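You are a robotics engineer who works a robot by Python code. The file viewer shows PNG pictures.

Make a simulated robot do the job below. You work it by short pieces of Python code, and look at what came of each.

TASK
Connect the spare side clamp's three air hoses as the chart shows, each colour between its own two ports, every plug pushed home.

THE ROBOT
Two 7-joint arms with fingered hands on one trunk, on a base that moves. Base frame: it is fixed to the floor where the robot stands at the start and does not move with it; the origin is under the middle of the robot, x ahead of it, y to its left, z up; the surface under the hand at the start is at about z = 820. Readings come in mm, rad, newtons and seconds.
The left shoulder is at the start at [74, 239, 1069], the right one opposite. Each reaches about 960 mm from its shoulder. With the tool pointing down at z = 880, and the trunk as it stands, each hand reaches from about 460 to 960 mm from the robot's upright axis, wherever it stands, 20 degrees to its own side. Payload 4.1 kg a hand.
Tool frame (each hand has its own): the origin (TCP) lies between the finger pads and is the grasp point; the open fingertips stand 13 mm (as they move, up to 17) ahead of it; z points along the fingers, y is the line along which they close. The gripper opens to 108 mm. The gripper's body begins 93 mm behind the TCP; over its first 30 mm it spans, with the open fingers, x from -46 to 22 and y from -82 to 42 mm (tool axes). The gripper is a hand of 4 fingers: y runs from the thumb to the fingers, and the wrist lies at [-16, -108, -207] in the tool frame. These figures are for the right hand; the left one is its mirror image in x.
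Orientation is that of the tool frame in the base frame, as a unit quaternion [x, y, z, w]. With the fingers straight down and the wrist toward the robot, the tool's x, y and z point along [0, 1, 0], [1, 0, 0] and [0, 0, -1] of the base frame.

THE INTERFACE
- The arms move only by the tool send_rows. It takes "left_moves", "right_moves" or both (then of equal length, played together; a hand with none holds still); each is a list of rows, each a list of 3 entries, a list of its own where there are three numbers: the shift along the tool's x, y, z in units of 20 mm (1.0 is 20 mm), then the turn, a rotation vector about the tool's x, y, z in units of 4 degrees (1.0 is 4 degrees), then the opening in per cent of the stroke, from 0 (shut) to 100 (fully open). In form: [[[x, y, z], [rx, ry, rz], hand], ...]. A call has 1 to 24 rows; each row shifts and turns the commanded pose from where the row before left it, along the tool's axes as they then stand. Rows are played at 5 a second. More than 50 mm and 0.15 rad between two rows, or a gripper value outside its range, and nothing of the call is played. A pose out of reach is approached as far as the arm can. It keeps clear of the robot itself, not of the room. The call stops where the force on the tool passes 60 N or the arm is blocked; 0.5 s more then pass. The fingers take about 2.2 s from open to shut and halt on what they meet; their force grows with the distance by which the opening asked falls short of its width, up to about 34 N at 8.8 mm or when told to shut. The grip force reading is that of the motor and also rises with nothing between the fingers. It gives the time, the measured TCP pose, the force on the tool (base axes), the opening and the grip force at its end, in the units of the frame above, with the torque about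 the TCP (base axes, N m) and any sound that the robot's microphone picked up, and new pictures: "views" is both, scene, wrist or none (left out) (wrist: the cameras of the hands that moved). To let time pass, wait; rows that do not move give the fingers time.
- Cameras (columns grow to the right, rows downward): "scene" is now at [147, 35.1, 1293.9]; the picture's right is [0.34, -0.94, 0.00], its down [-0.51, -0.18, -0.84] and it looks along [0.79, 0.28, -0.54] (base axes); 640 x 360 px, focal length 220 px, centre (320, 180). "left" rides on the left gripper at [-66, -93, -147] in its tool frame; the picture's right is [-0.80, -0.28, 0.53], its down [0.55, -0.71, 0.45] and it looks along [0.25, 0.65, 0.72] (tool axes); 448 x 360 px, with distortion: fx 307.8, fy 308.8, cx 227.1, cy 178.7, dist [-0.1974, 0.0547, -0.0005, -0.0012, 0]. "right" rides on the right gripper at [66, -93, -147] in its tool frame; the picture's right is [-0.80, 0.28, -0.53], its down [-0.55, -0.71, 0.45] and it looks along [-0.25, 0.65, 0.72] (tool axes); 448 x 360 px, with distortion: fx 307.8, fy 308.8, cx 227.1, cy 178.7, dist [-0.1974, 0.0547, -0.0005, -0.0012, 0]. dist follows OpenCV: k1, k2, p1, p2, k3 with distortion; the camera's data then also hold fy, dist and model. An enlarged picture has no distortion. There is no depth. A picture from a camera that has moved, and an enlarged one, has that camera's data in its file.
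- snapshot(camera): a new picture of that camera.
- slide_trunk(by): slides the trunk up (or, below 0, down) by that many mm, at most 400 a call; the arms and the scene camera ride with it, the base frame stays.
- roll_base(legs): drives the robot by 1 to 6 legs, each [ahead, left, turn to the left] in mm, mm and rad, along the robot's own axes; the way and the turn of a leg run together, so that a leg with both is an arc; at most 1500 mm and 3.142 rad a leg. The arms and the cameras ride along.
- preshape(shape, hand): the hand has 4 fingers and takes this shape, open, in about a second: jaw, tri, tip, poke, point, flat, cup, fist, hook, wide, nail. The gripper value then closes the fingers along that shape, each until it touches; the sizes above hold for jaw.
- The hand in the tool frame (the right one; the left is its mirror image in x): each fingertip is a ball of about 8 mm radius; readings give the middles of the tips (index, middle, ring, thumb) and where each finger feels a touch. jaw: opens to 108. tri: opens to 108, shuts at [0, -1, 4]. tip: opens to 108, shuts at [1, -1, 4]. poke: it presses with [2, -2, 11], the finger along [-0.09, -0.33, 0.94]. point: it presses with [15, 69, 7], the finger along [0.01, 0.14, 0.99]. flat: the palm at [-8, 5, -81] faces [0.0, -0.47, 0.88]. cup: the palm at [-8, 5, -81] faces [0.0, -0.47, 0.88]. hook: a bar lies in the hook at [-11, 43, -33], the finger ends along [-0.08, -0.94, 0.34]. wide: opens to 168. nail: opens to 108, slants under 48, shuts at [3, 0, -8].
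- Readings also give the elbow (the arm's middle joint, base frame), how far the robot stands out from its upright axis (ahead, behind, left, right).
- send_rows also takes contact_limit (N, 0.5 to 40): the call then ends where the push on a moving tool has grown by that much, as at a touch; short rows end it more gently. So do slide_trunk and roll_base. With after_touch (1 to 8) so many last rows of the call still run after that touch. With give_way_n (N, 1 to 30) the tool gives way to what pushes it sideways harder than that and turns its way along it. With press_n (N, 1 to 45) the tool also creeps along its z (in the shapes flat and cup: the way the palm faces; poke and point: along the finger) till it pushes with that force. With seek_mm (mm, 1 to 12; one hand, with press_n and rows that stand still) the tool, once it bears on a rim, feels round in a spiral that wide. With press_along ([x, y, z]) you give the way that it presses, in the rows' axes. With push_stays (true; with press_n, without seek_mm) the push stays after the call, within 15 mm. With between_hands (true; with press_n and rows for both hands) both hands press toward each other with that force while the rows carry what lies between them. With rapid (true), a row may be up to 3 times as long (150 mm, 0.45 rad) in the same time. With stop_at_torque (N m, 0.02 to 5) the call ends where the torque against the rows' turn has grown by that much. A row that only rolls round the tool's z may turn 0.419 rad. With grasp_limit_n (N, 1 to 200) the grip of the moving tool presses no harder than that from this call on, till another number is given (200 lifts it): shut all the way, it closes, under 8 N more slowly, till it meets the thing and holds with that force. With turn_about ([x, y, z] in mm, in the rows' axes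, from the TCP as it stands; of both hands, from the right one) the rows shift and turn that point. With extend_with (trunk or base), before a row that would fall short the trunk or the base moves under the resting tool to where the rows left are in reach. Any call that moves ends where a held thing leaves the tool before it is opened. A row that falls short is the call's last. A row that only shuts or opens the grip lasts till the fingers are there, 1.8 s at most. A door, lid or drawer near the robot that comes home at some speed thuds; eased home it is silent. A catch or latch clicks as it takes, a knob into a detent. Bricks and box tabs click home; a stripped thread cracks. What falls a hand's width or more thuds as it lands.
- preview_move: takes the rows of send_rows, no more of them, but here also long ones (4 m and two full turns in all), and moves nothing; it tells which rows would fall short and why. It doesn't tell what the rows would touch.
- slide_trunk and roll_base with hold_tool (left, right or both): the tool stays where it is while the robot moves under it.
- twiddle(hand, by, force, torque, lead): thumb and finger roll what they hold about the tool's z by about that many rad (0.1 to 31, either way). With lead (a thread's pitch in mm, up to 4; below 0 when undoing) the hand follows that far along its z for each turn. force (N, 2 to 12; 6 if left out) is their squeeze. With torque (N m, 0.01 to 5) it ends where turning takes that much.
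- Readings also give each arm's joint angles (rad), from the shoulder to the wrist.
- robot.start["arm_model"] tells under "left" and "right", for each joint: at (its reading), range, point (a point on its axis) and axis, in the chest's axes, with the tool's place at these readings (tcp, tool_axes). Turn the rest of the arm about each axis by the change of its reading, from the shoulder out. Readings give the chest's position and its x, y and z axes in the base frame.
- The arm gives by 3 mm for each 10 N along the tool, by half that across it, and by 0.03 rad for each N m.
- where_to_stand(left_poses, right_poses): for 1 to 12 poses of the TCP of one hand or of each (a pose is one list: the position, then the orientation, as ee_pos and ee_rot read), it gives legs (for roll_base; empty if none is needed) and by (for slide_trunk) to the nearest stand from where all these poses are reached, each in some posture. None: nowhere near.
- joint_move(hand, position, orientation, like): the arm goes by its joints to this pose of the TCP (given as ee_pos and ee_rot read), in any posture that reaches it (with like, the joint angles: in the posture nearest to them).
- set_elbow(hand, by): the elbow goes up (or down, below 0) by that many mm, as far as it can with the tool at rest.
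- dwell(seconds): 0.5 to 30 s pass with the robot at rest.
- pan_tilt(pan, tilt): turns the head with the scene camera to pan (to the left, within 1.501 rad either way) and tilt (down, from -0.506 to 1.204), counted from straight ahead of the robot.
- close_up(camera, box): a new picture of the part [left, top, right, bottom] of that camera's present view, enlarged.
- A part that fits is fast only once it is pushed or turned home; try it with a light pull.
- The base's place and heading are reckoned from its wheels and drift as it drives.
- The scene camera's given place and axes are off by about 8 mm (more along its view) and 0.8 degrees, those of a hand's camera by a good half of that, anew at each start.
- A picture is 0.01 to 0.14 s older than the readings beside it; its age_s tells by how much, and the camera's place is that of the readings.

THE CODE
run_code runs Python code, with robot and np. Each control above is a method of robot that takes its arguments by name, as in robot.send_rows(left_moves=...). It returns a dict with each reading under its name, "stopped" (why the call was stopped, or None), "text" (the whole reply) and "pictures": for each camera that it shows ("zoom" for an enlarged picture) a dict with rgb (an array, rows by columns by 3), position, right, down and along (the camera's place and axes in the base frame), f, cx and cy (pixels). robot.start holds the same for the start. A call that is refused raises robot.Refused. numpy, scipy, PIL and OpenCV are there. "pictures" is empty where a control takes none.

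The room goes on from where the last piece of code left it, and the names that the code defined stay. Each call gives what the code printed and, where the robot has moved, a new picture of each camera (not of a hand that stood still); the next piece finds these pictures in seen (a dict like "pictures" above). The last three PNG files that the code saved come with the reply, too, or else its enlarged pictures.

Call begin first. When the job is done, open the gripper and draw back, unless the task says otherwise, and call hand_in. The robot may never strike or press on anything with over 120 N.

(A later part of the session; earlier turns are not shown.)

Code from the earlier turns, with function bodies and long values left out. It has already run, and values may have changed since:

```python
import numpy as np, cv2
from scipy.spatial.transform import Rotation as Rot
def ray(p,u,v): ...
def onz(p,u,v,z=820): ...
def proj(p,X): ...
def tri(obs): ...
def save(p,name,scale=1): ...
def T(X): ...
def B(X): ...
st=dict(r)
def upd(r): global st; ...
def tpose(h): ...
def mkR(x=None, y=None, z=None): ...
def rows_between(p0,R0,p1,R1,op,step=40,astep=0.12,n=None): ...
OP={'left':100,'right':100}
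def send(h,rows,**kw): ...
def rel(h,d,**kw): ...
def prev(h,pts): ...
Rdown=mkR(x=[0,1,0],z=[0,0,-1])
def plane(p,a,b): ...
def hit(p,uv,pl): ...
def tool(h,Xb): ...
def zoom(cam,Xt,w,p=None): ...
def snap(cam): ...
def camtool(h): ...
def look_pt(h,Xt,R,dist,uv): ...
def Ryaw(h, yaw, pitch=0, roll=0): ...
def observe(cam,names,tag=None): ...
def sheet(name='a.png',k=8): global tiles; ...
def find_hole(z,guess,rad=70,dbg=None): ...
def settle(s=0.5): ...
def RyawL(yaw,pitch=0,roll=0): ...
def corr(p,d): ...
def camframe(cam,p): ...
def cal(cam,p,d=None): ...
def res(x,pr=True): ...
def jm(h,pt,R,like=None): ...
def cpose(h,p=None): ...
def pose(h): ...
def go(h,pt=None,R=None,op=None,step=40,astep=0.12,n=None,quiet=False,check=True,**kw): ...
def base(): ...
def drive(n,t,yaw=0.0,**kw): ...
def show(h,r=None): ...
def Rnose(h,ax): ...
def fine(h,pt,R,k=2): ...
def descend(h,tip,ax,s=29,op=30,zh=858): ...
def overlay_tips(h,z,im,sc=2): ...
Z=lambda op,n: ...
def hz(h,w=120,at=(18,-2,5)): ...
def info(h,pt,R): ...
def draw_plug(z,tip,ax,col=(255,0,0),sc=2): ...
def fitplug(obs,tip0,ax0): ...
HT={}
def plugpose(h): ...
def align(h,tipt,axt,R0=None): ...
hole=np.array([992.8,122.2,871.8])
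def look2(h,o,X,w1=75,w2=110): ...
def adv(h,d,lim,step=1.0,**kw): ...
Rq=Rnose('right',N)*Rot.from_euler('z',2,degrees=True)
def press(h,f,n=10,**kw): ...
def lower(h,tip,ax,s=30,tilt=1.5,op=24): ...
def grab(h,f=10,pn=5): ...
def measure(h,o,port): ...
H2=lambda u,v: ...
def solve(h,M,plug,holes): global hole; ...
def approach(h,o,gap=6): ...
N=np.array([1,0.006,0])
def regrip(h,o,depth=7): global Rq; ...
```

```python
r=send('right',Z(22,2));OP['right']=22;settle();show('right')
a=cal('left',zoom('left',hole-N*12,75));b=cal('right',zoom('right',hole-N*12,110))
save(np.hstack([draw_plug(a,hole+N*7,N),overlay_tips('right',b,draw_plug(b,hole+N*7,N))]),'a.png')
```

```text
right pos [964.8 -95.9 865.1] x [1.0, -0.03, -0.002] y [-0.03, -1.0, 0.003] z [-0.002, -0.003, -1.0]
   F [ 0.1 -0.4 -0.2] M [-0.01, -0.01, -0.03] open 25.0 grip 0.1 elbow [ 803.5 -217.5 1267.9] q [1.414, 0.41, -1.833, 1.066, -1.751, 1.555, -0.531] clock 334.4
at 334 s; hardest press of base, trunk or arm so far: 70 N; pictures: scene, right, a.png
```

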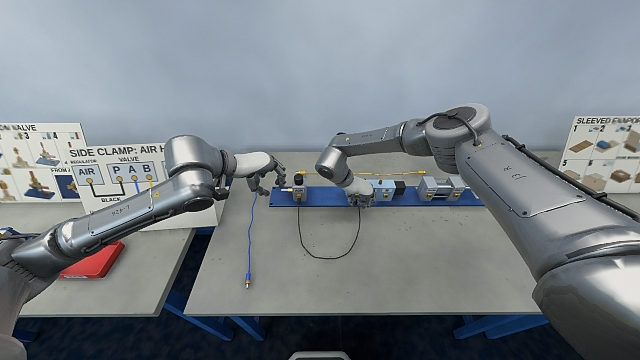

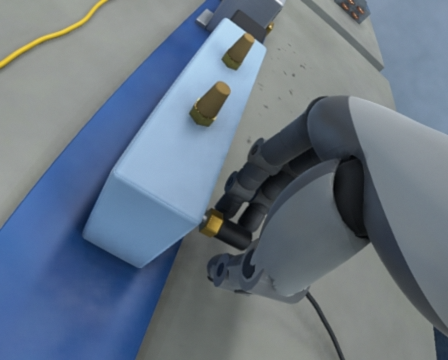

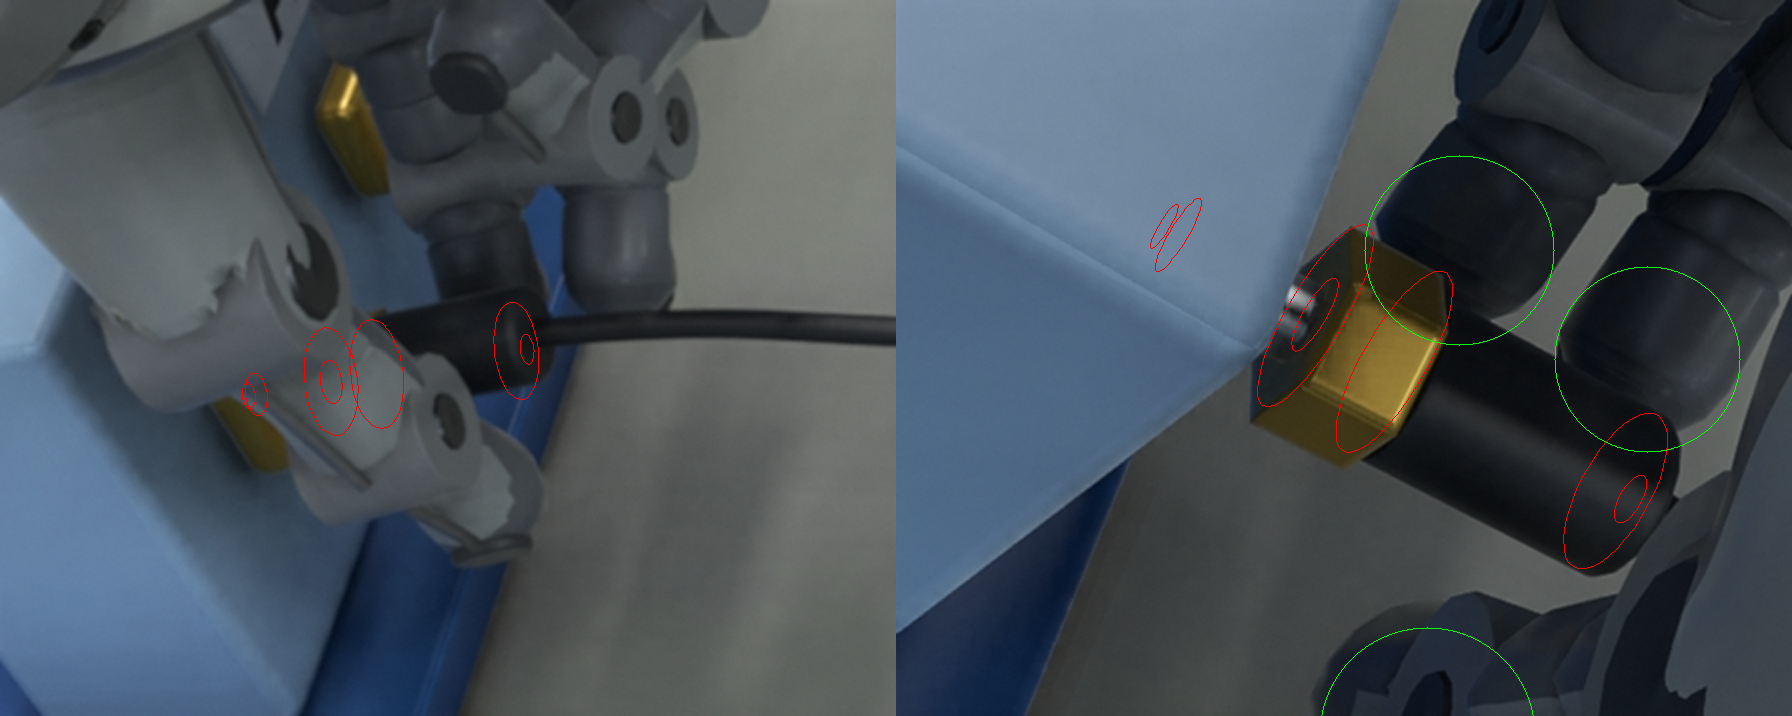

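```python
r=adv('right',[5,0,5.5],4,step=2)
for i in range(2): settle();print(tpose('right')[0],T(st['right_ee_pos']))
r=send('right',Z(0,5),grasp_limit_n=12);OP['right']=0;show('right',r);print(st['right_fingertips'])
p,R=pose('right');HT['right']=(tool('right',B(hole+N*7)),R.inv().apply(B(N)));print(HT['right'])
a,b=look2('right','left',hole)
```

```text
right pos [972.3 -96.1 875.2] x [1.0, -0.022, -0.005] y [-0.022, -1.0, 0.005] z [-0.005, -0.005, -1.0]
   F [ 0.2  0.4 -0.9] M [-0.02, -0.04, 0.02] open 25.0 grip 0.0 elbow [ 803.  -216.1 1267.8] q [1.426, 0.412, -1.829, 1.052, -1.747, 1.562, -0.559] clock 335.6
   > right joints allow a turn about the tool's z of: [3.665, -3.665]
   tip-hole [14.4 -0.2  9.2] ax [1.0, 0.008, -0.003]
[972.3 -96.2 875.1] [971.7 -97.4 873.6]
[972.3 -96.2 875.1] [971.7 -97.4 873.6]
right pos [972.3 -95.7 874.8] x [1.0, -0.021, -0.005] y [-0.021, -1.0, 0.005] z [-0.005, -0.005, -1.0]
   F [ 0.3  1.7 -0.4] M [0.02, 0.02, 0.02] open 9.7 grip 12.2 elbow [ 803.  -216.1 1267.8] q [1.426, 0.41, -1.829, 1.051, -1.747, 1.56, -0.559] clock 338.9
   > right_mean force: [-0.24, 0.34, -0.12]
   > right_touch: [[8.5, 5.5, 2.5], [-10.0, 6.2, 3.6], -, [1.0, -7.5, 2.6]]
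   > right joints allow a turn about the tool's z of: [3.665, -3.665]
[[8.9, 10.5, 5.0], [-10.5, 12.3, 2.7], [-27.0, -5.9, -70.1], [0.9, -14.3, 3.0]]
(array([27.8, -1.1,  2.5]), array([ 1., -0., -0.]))
at 339 s; hardest press of base, trunk or arm so far: 70 N; pictures: scene, right, a.png
```

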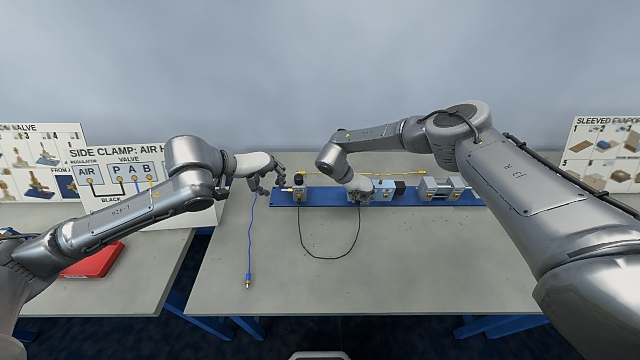

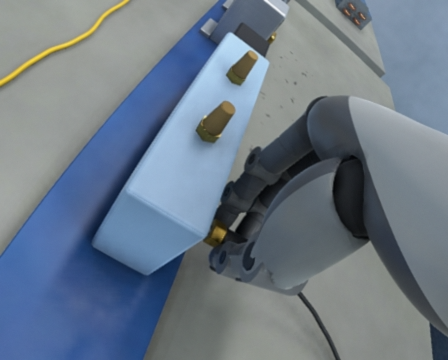

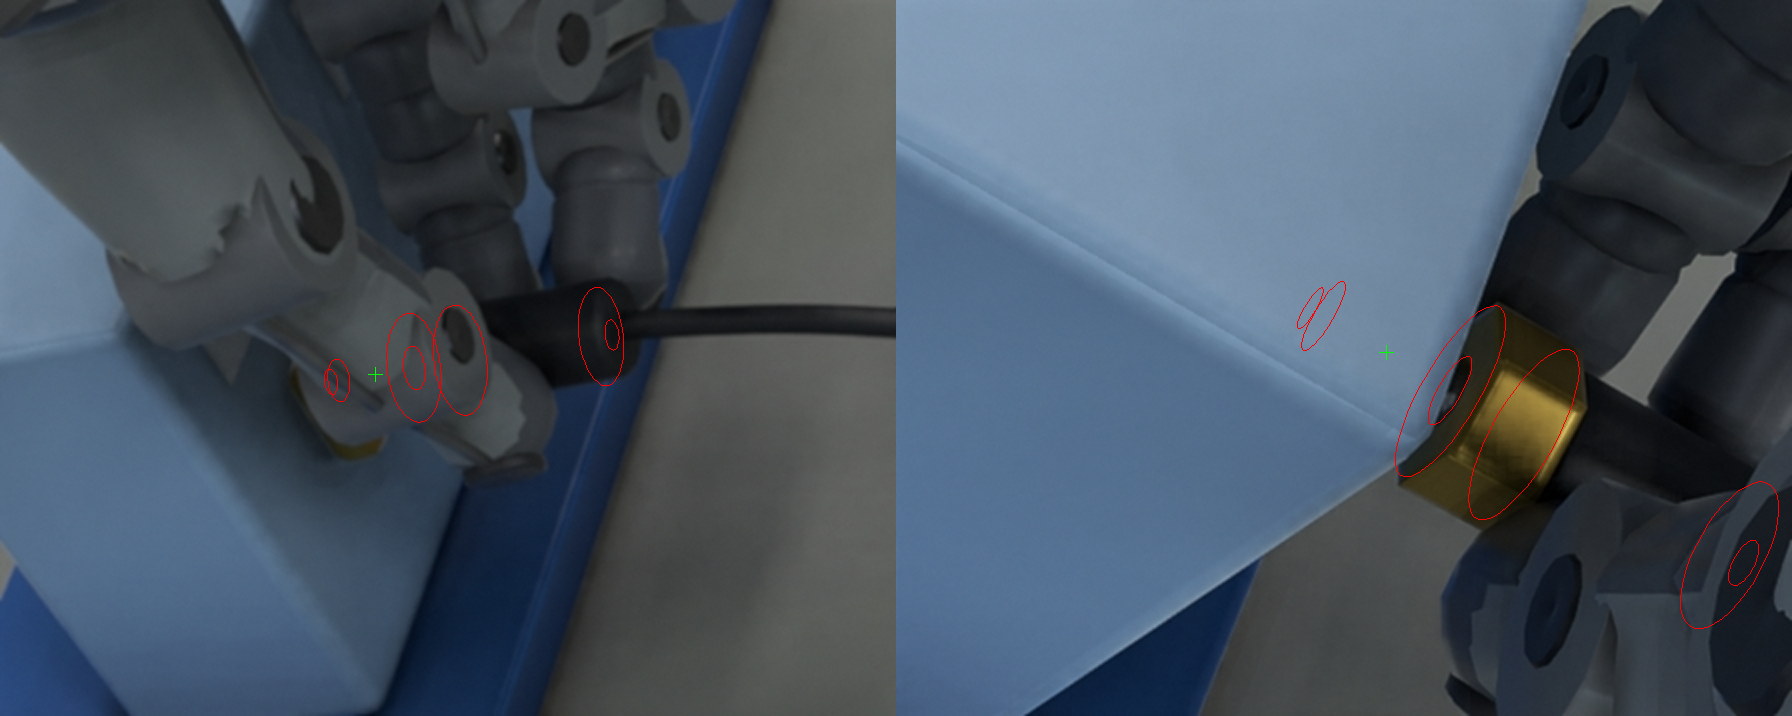

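```python
r=send('right',Z(19,2));OP['right']=19
r=adv('right',[-3,0,-1.5],4,step=2)
r=send('right',Z(0,5),grasp_limit_n=12);OP['right']=0;show('right',r);print(st['right_fingertips'])
p,R=pose('right');HT['right']=(tool('right',B(hole+N*7)),R.inv().apply(B(N)));print(HT['right'])
a,b=look2('right','left',hole)
```

```text
right pos [969.  -96.5 871.7] x [1.0, -0.02, -0.002] y [-0.02, -1.0, 0.007] z [-0.002, -0.007, -1.0]
   F [-0.4  0.2  0.4] M [-0.04, 0.04, 0.0] open 19.9 grip 0.0 elbow [ 802.6 -217.  1268.7] q [1.424, 0.412, -1.831, 1.059, -1.749, 1.56, -0.55] clock 341.4
   > right joints allow a turn about the tool's z of: [3.665, -3.665]
   tip-hole [ 3.6 -0.7 -3. ] ax [1.0, 0.007, 0.003]
right pos [968.9 -96.3 871.6] x [1.0, -0.02, -0.003] y [-0.02, -1.0, 0.006] z [-0.003, -0.006, -1.0]
   F [-1.5  1.6  0.6] M [-0.03, 0.0, 0.02] open 11.0 grip 12.1 elbow [ 802.6 -217.  1268.7] q [1.424, 0.412, -1.831, 1.059, -1.749, 1.56, -0.552] clock 343.3
   > right_mean force: [-0.37, 0.22, 0.03]
   > right_touch: [[10.4, 5.7, 0.6], [-8.9, 4.5, 3.4], -, [0.3, -10.1, 2.3]]
   > right joints allow a turn about the tool's z of: [3.665, -3.665]
[[8.8, 10.4, 4.3], [-8.5, 9.7, 4.6], [-26.6, -6.8, -68.7], [0.7, -13.1, 3.0]]
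(array([31.3, -1.7, -0.7]), array([ 1., -0., -0.]))
at 343 s; hardest press of base, trunk or arm so far: 70 N; pictures: scene, a.png
```

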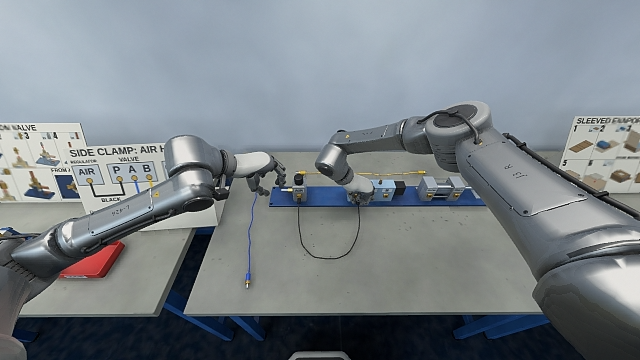

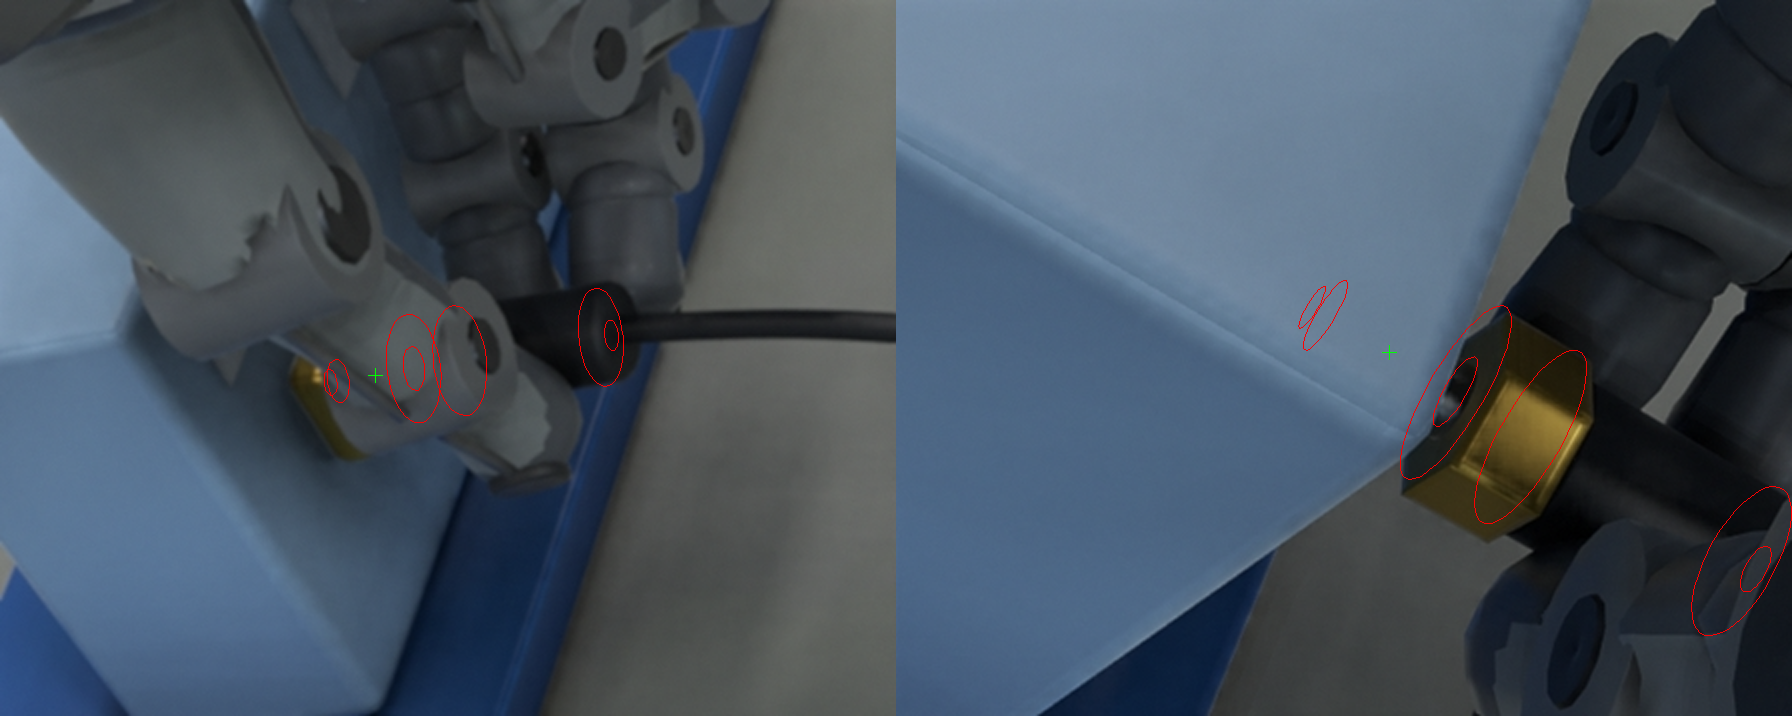

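```python
r=send('right',Z(0,3),grasp_limit_n=25);show('right',r)
r=adv('right',N*14,28)
a,b=look2('right','left',hole)
```

```text
right pos [968.8 -96.4 871.5] x [1.0, -0.019, -0.003] y [-0.019, -1.0, 0.007] z [-0.003, -0.007, -1.0]
   F [-0.1  2.3  0.1] M [-0.03, 0.02, 0.03] open 7.3 grip 24.9 elbow [ 802.6 -217.  1268.7] q [1.424, 0.412, -1.831, 1.059, -1.749, 1.56, -0.552] clock 344.4
   > right_mean force: [-1.36, 0.75, 0.03]
   > right_touch: [[9.1, 4.6, 1.9], [-9.5, 4.5, 2.9], -, [-0.1, -9.4, 2.3]]
   > right joints allow a turn about the tool's z of: [3.665, -3.665]
right pos [976.4 -94.1 871.1] x [1.0, -0.019, -0.013] y [-0.018, -1.0, 0.006] z [-0.013, -0.006, -1.0]
   F [-16.5  -1.1   0.3] M [-0.0, 0.07, 0.04] open 7.3 grip 24.7 elbow [ 801.  -206.8 1266.1] q [1.419, 0.391, -1.829, 0.998, -1.744, 1.559, -0.597] clock 347.9
   > right_touch: [[8.1, 5.9, 1.5], [-9.3, 5.3, 2.4], -, [0.2, -7.3, 2.3]]
   > right joints allow a turn about the tool's z of: [1.396, -3.665]
   > heard: snap
   tip-hole [14.5  2.2 -0.8] ax [1.0, 0.007, -0.01]
at 348 s; hardest press of base, trunk or arm so far: 70 N; pictures: scene, right, a.png
```

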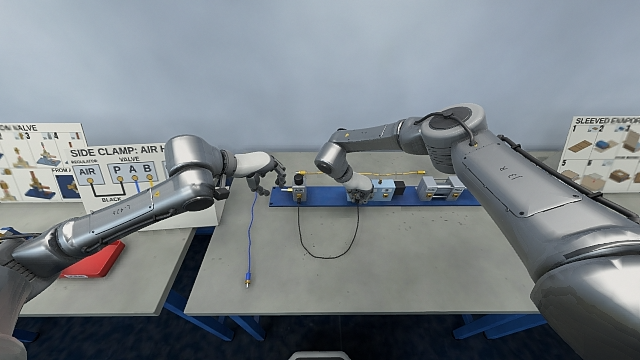

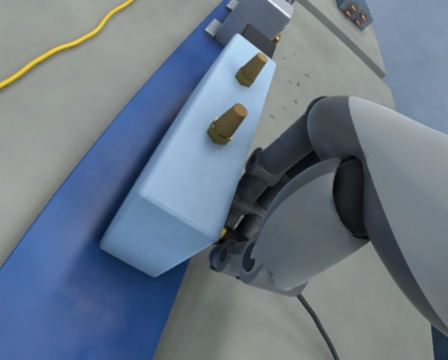

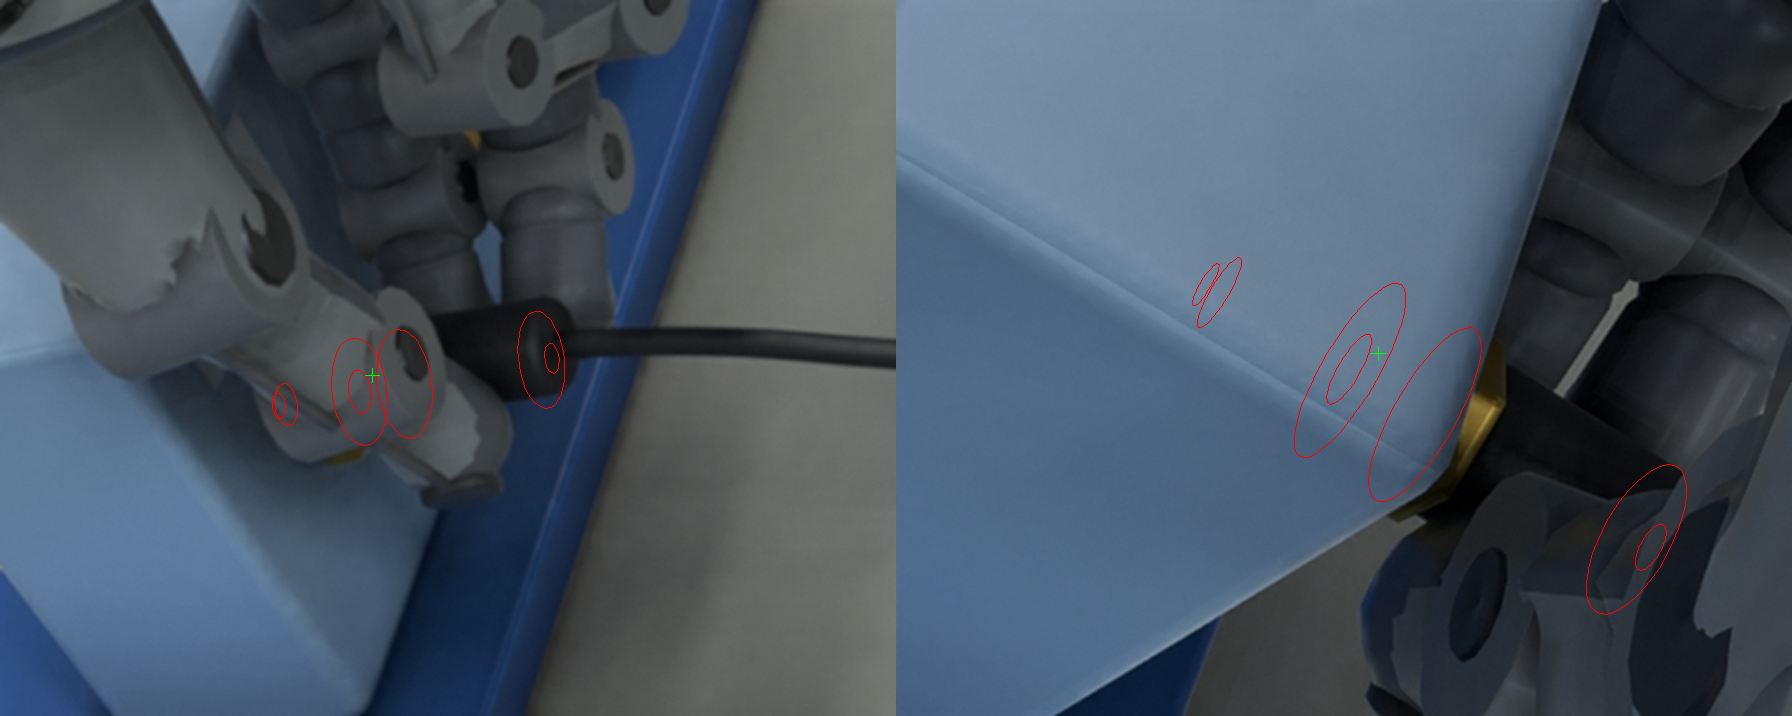

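```python
def finish(h,o):
    adv(h,-N*7.5,None,step=1.5)
    for i in range(3):
        r=adv(h,-N*2.5,None);r=settle(0.8);f=T(r[h+'_mean force']);print('pull',f)
        if f[0]>4: break
    adv(h,N*3,None,step=1.5)
    send(h,Z(24,2));OP[h]=24
    p=tpose(h)[0]
    go(h,p+[-4,0,22],step=6,contact_limit=5,check=False,quiet=True)
    go(h,p+[-28,0,50],step=10,contact_limit=5,check=False,quiet=True);settle()
    a=cal(o,zoom(o,hole-N*12,75));b=cal(h,zoom(h,hole-N*12,90))
    save(np.hstack([a['rgb'],b['rgb']]),'a.png',1.5)
finish('right','left')
```

```text
right pos [976.7 -95.4 871.4] x [1.0, -0.018, -0.003] y [-0.018, -1.0, 0.004] z [-0.003, -0.004, -1.0]
   F [ 1.6  0.7 -0.1] M [0.0, 0.01, 0.07] open 8.0 grip 24.6 elbow [ 804.5 -210.7 1269.1] q [1.422, 0.401, -1.829, 1.031, -1.749, 1.559, -0.571] clock 349.6
   > right_touch: [[8.9, 5.7, 2.0], [-10.9, 4.8, 1.8], -, [-0.2, -8.7, 0.9]]
   > right joints allow a turn about the tool's z of: [3.665, -3.665]
   tip-hole [14.8  1.  -0.2] ax [1.0, 0.007, -0.0]
right pos [974.7 -94.5 871.6] x [1.0, -0.02, -0.002] y [-0.02, -1.0, 0.005] z [-0.002, -0.005, -1.0]
   F [6.4 2.6 0.6] M [-0.02, 0.01, 0.03] open 8.4 grip 24.4 elbow [ 802.9 -213.8 1269.6] q [1.424, 0.405, -1.829, 1.04, -1.749, 1.559, -0.562] clock 350.7
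   > right_touch: [[8.3, 6.0, 1.8], [-11.1, 5.1, 2.3], -, [-0.2, -7.7, 2.1]]
   > right joints allow a turn about the tool's z of: [3.665, -3.665]
   tip-hole [12.8  1.9  0.1] ax [1.0, 0.005, 0.001]
pull [6.8 1.6 0.1]
right pos [974.6 -96.  871.6] x [1.0, -0.02, -0.004] y [-0.02, -1.0, 0.006] z [-0.004, -0.006, -1.0]
   F [-1.7  1.6  1.3] M [0.01, 0.04, -0.02] open 7.8 grip 24.7 elbow [ 805.  -216.6 1265.5] q [1.422, 0.403, -1.829, 1.031, -1.747, 1.559, -0.571] clock 352.6
   > right_touch: [[9.5, 4.6, 2.3], [-8.5, 4.9, 1.2], -, [0.6, -7.5, 1.2]]
   > right joints allow a turn about the tool's z of: [3.84, -3.665]
   tip-hole [12.8  0.3 -0. ] ax [1.0, 0.006, -0.001]
at 358 s; hardest press of base, trunk or arm so far: 70 N; pictures: scene, right, a.png
```

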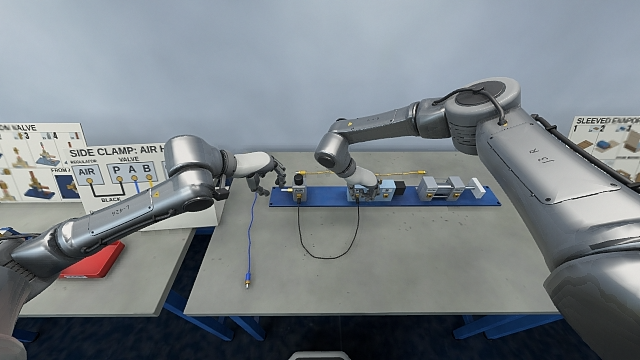

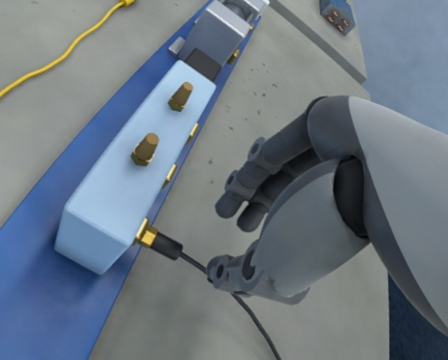

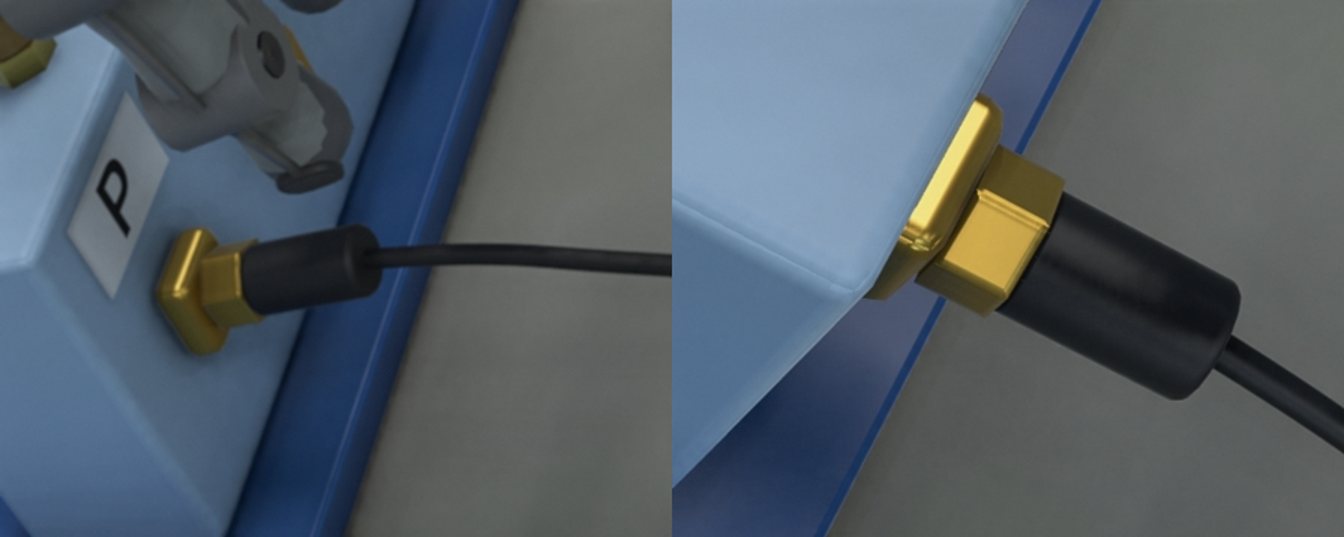

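```python
go('right',[880,-150,1020],Rnose('right',[1,0,0]),step=25,quiet=True)
go('left',[860,400,1230],Rdown,step=30)
r=drive(240,300)
Sx=cal('scene',snap('scene'))
zs=cal('scene',zoom('scene',[705,280,828],64))
show('right');show('left')
```

```text
left pos [ 859.   401.3 1229.3] x [-0.0, 1.0, -0.002] y [1.0, 0.0, -0.0] z [-0.0, -0.002, -1.0]
   F [ 0.8 -0.1 -0.3] M [-0.0, -0.01, -0.02] open 26.6 grip 0.1 elbow [ 521.   651.4 1320. ] q [0.637, 1.499, -0.267, 2.414, 1.258, -1.471, 1.049] clock 361.9
   > left joints allow a turn about the tool's z of: [4.014, -1.92]
base [235.83, 303.744, 0.003] None chest [ 247.1  305.1 1308. ]
right pos [ 788.6  105.1 1020.2] x [1.0, -0.011, 0.002] y [-0.011, -1.0, -0.001] z [0.002, 0.001, -1.0]
   F [-0.1  0.4 -0.2] M [-0.01, -0.02, 0.01] open 25.9 grip 0.0 elbow [ 686.5  -66.4 1386. ] q [1.63, 0.78, -1.789, 1.7, -1.658, 1.698, -0.342] clock 364.4
left pos [ 769.9  658.3 1229.3] x [0.004, 1.0, 0.0] y [1.0, -0.004, -0.001] z [-0.001, 0.0, -1.0]
   F [-0.6 -0.7 -0.2] M [0.01, 0.03, 0.01] open 26.6 grip 0.1 elbow [ 435.3  907.5 1321.2] q [0.639, 1.497, -0.269, 2.414, 1.257, -1.473, 1.047] clock 364.4
at 364 s; hardest press of base, trunk or arm so far: 70 N; pictures: scene, right, left, 882_zoom.png
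```

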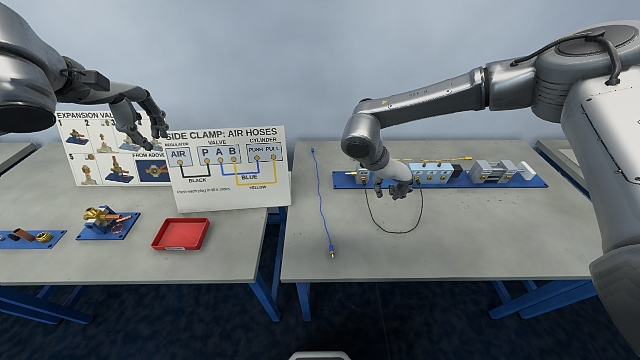

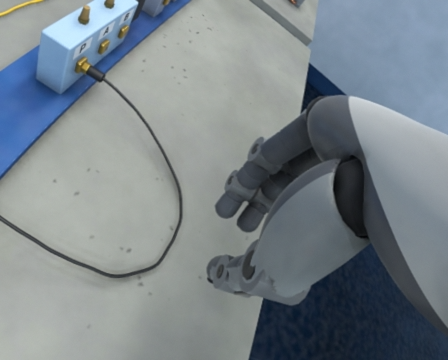

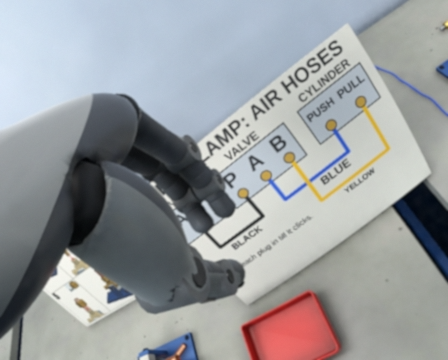

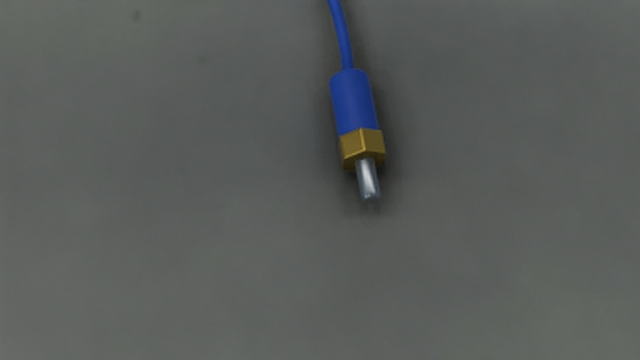

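```python
tip=T(onz(zs,371,198,828));rear=T(onz(zs,348,76,828));print(tip,rear,np.linalg.norm(tip-rear))
ax=(tip-rear)/np.linalg.norm(tip-rear);c=tip-ax*29
Rn=lambda deg,h='right':Rnose(h,[np.cos(np.radians(deg)),np.sin(np.radians(deg)),0])
ang=np.degrees(np.arctan2(ax[1],ax[0]));print(ang)
for seq in ([-60,-120,ang],[60,120,ang]):
    prev('right',[([760,160,980],Rn(seq[0])),([740,220,950],Rn(seq[1])),([c[0],c[1],920],Rn(seq[2])),([c[0],c[1],834],Rn(seq[2])),([620,c[1],1150],Rn(seq[2])),([700,200,1400],Rn(seq[1]))])
```

```text
[685.7 258.3 828. ] [727.9 263.9 828. ] 42.549607123043934
-172.3574439067729
every row is in reach
right fingertips at the last pose, as now bent (base frame): [[550.0, 446.0, 1396.0], [551.0, 464.0, 1395.0], [582.0, 478.0, 1460.0], [592.0, 451.0, 1397.0]]
right hand would fall short: row 6 (row 6: joint 1, 3, 5 at its end (1 is at the shoulder); short by 124.0 mm and 0.541 rad; another posture of the arm reaches the last pose; with extend_with the robot looks for a place from which the rows are in reach)
right fingertips at the last pose, as now bent (base frame): [[576.0, 474.0, 1396.0], [591.0, 464.0, 1395.0], [587.0, 430.0, 1460.0], [559.0, 435.0, 1397.0]]
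at 364 s; hardest press of base, trunk or arm so far: 70 N; pictures: scene
```

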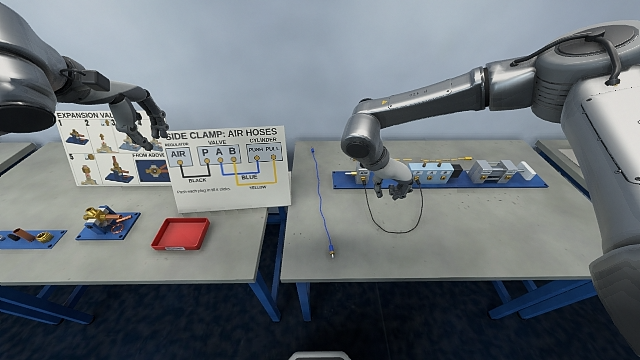

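```python
go('right',[760,160,980],Rn(-60),op=30,step=25,quiet=True)
go('right',[740,220,950],Rn(-120),step=25,quiet=True)
def hover(h,tip,ax):
    c=tip-ax*29
    go(h,[c[0],c[1],905],Rnose(h,ax),step=20,op=30,quiet=True)
    go(h,[c[0],c[1],865],Rnose(h,ax),step=10);settle()
    z=cal(h,zoom(h,tip-ax*20,130))
    save(overlay_tips(h,z,draw_plug(z,tip,ax)),'a.png');return z
z=hover('right',tip,ax)
```

```text
right pos [715.2 261.8 865.2] x [-0.991, -0.136, -0.001] y [-0.136, 0.991, -0.003] z [0.002, -0.003, -1.0]
   F [ 0.2 -0.4 -0.2] M [-0.01, -0.04, 0.03] open 30.8 grip 0.0 elbow [ 651.5 -123.4 1226.5] q [1.15, 0.801, -1.705, 1.648, -1.211, 0.51, 2.121] clock 372.1
   > right joints allow a turn about the tool's z of: [0.175, -5.061]
at 373 s; hardest press of base, trunk or arm so far: 70 N; pictures: scene, right, a.png
```

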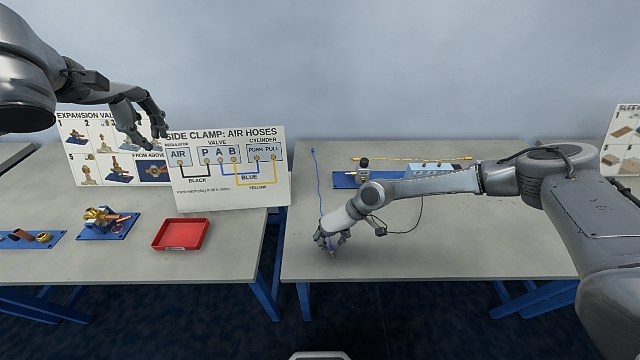

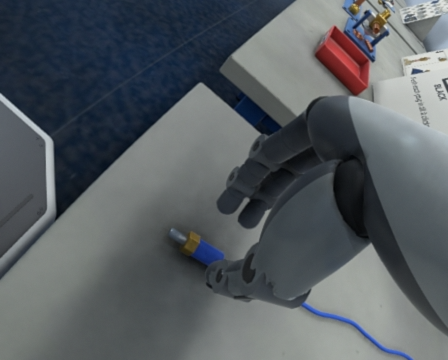

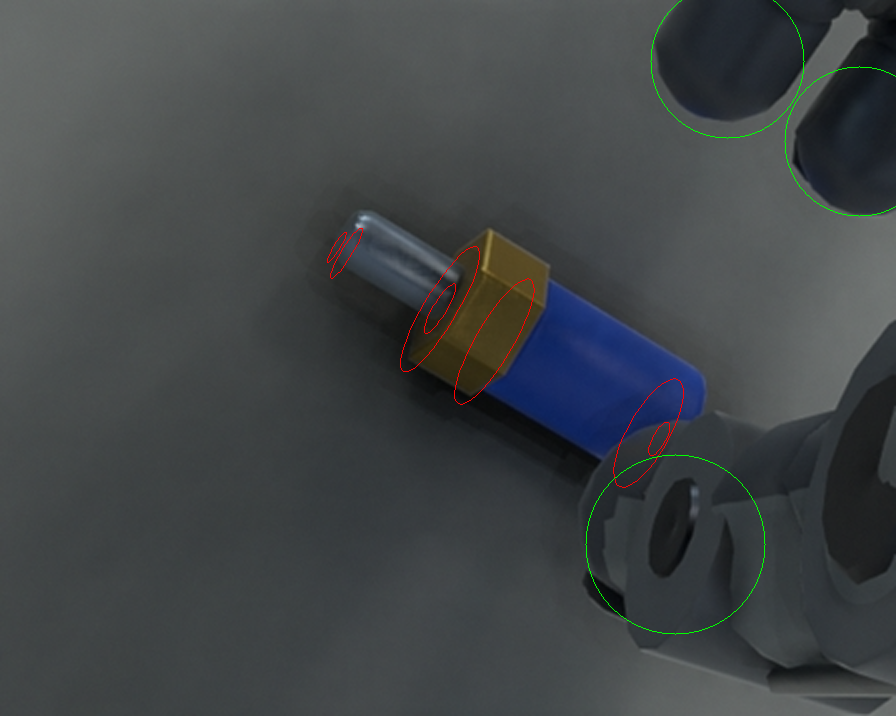

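```python
tip=T(onz(z,*H2(347,234),829));rear=T(onz(z,*H2(674,420),829));print(tip,rear,np.linalg.norm(tip-rear))
ax=(tip-rear)/np.linalg.norm(tip-rear)
z=lower('right',tip,ax,s=29.5,tilt=1.0)
```

```text
[685.7 259.7 829. ] [727.6 266.2 829. ] 42.39587160694766
right pos [715.3 263.5 833.3] x [-0.988, -0.153, 0.003] y [-0.153, 0.988, -0.012] z [-0.001, -0.012, -1.0]
   F [0.8 0.  1.1] M [-0.04, 0.02, 0.01] open 24.7 grip 0.0 elbow [ 647.3 -114.7 1206.4] q [1.101, 0.757, -1.703, 1.574, -1.203, 0.515, 2.054] clock 376.5
   STOPPED stopped in row 9 (right hand): the force on the tool changed by as much as was asked; the commanded pose now l
   > right joints allow a turn about the tool's z of: [0.175, -5.061]
tip in tool [29.8  0.8  4.4]
at 376 s; hardest press of base, trunk or arm so far: 70 N; pictures: scene, right, a.png
```

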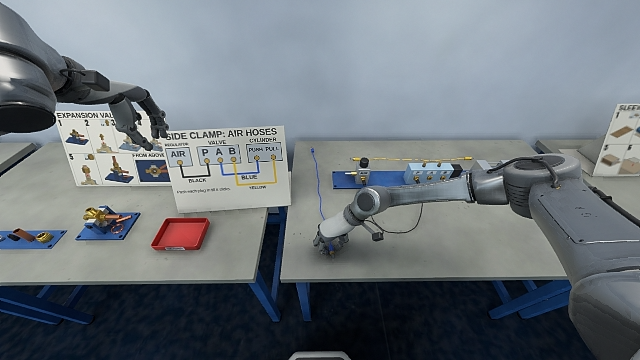

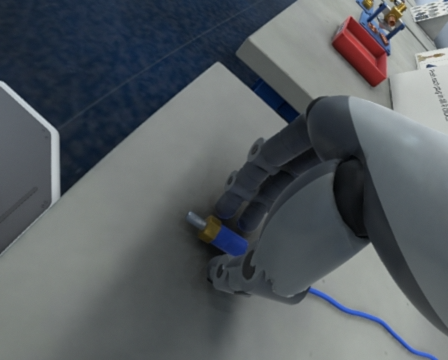

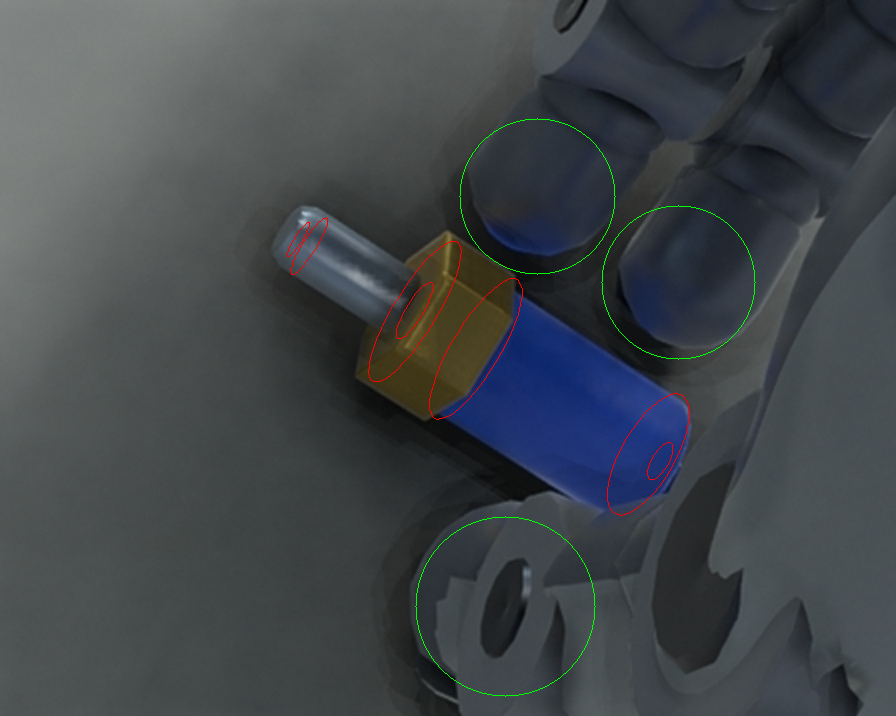

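```python
grab('right')
```

```text
right pos [715.6 263.9 833.6] x [-0.988, -0.153, 0.002] y [-0.153, 0.988, -0.009] z [-0.0, -0.009, -1.0]
   F [ 0.2 -0.1  6.6] M [0.04, 0.07, 0.0] open 25.3 grip 0.0 elbow [ 647.4 -113.2 1200.6] q [1.096, 0.754, -1.7, 1.569, -1.199, 0.517, 2.047] clock 377.8
   > right_mean force: [-0.21, 0.04, 4.65]
   > right_touch: [[9.9, 21.2, 13.0], -, -, [3.6, -25.2, 12.4]]
   > right joints allow a turn about the tool's z of: [0.175, -5.061]
right pos [716.5 265.6 833.2] x [-0.987, -0.16, 0.002] y [-0.16, 0.987, -0.011] z [-0.0, -0.011, -1.0]
   F [-0.5 -0.4  6.3] M [-0.03, 0.03, -0.02] open 8.1 grip 9.8 elbow [ 644.9 -114.4 1202.9] q [1.098, 0.752, -1.7, 1.567, -1.197, 0.524, 2.04] clock 379.9
   > right_mean force: [-0.05, 0.26, 5.18]
   > right_touch: [[9.0, 8.7, 8.5], [-9.2, 4.5, 4.3], -, [0.4, -9.8, 6.1]]
   > right joints allow a turn about the tool's z of: [0.175, -5.061]
[[10.5, 11.8, 3.7], [-9.3, 10.7, 4.1], [-26.9, -6.2, -69.1], [0.0, -14.5, 3.0]]
right pos [714.5 264.9 845.2] x [-0.987, -0.162, 0.003] y [-0.162, 0.987, -0.013] z [-0.001, -0.013, -1.0]
   F [-0.3 -0.8 -0.3] M [0.0, 0.01, -0.02] open 8.1 grip 10.8 elbow [ 648.1 -118.9 1211.8] q [1.121, 0.766, -1.703, 1.595, -1.203, 0.525, 2.065] clock 382.9
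   > right_mean force: [0.17, 0.08, 0.05]
   > right_touch: [[8.8, 7.0, 6.8], [-9.8, 4.6, 5.2], -, [0.1, -8.4, 5.2]]
[[10.5, 11.8, 3.7], [-9.9, 10.3, 4.0], [-26.6, -3.6, -71.3], [0.0, -14.5, 3.0]]
at 383 s; hardest press of base, trunk or arm so far: 70 N; pictures: scene, right, a.png
```

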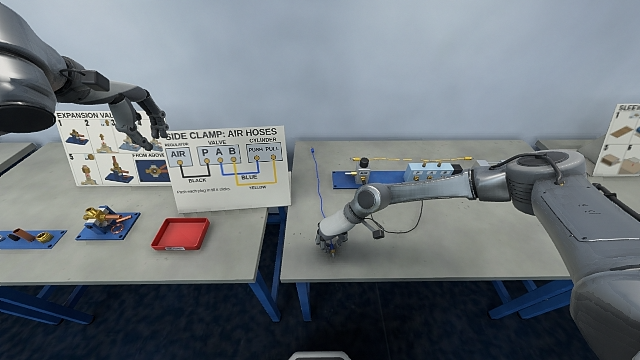

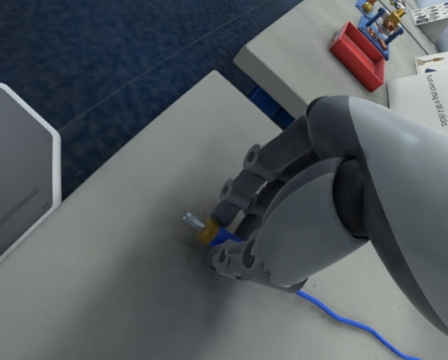

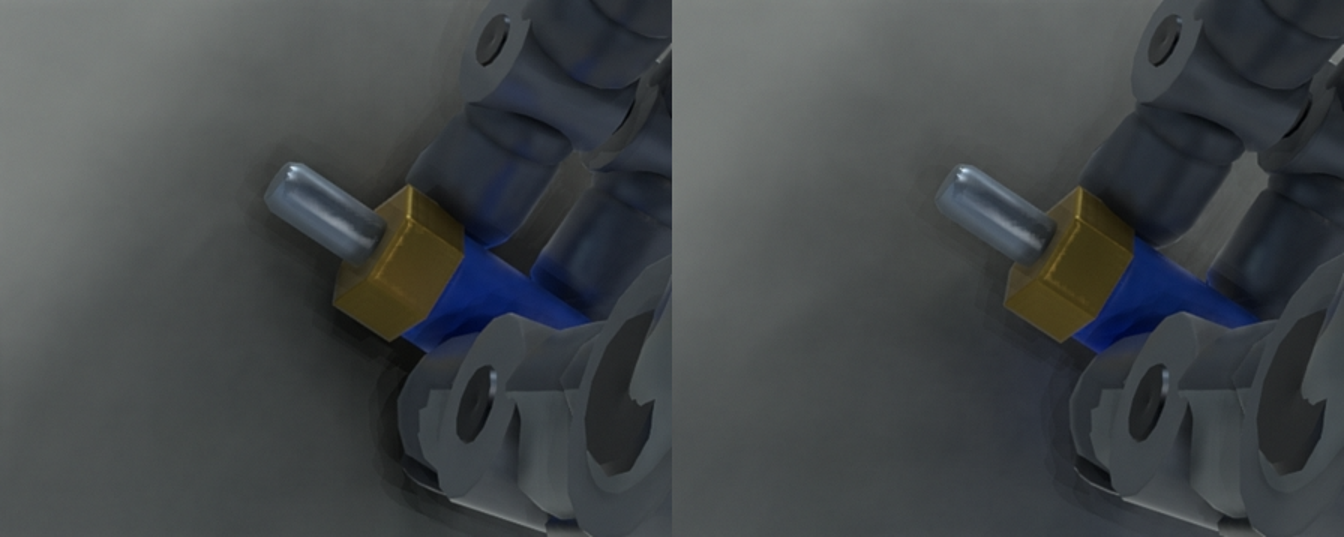

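```python
z0=hz('right')
go('right',[705,300,1000],Rn(-165),step=15,astep=0.06,quiet=True)
r=go('right',[700,310,1220],Rn(-150),step=15,astep=0.06)
z1=hz('right');save(np.hstack([z0['rgb'],z1['rgb']]),'a.png')
```

```text
right pos [ 700.7  310.  1219. ] x [-0.87, -0.493, 0.004] y [-0.493, 0.87, 0.0] z [-0.004, -0.002, -1.0]
   F [-1.1  0.  -1.1] M [-0.02, -0.0, 0.0] open 7.5 grip 9.6 elbow [ 665.   -97.9 1416.7] q [1.648, 0.892, -1.41, 1.775, -0.806, 1.098, 2.1] clock 389.2
   > right_touch: [[9.1, 6.9, 6.6], [-9.5, 5.1, 4.3], -, [0.8, -8.6, 5.4]]
   > right joints allow a turn about the tool's z of: [0.698, -5.411]
at 389 s; hardest press of base, trunk or arm so far: 70 N; pictures: scene, right, a.png
```

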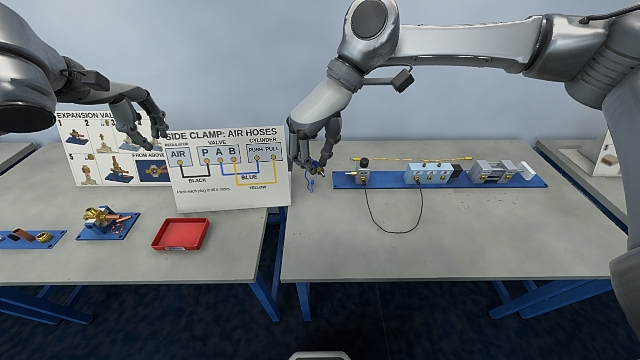

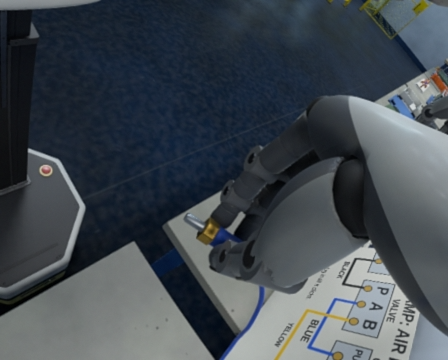

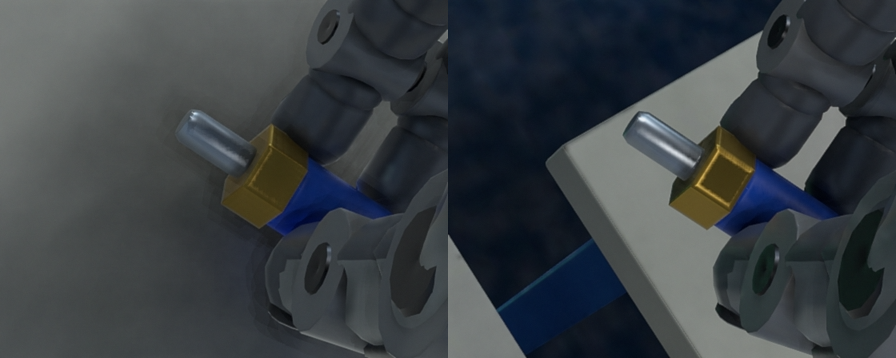

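```python
go('right',[715,290,1320],Rn(-125),step=12,astep=0.06,quiet=True)
r=go('right',[720,230,1405],Rn(-95),step=12,astep=0.06);settle(2)
z1=hz('right');save(np.hstack([z0['rgb'],z1['rgb']]),'a.png')
```

```text
right pos [ 717.8  230.2 1404.3] x [-0.083, -0.997, 0.0] y [-0.997, 0.083, -0.004] z [0.004, -0.001, -1.0]
   F [-0.3  0.   0.4] M [-0.0, -0.03, -0.03] open 6.7 grip 10.5 elbow [ 644.4  -35.6 1525.4] q [2.014, 0.817, -1.515, 1.314, -0.475, 2.002, 1.161] clock 395.3
   > right_touch: [[10.2, 7.6, 7.4], [-8.9, 6.0, 5.6], -, [0.4, -8.5, 5.2]]
   > right joints allow a turn about the tool's z of: [2.094, -4.189]
at 399 s; hardest press of base, trunk or arm so far: 70 N; pictures: scene, right, a.png
```

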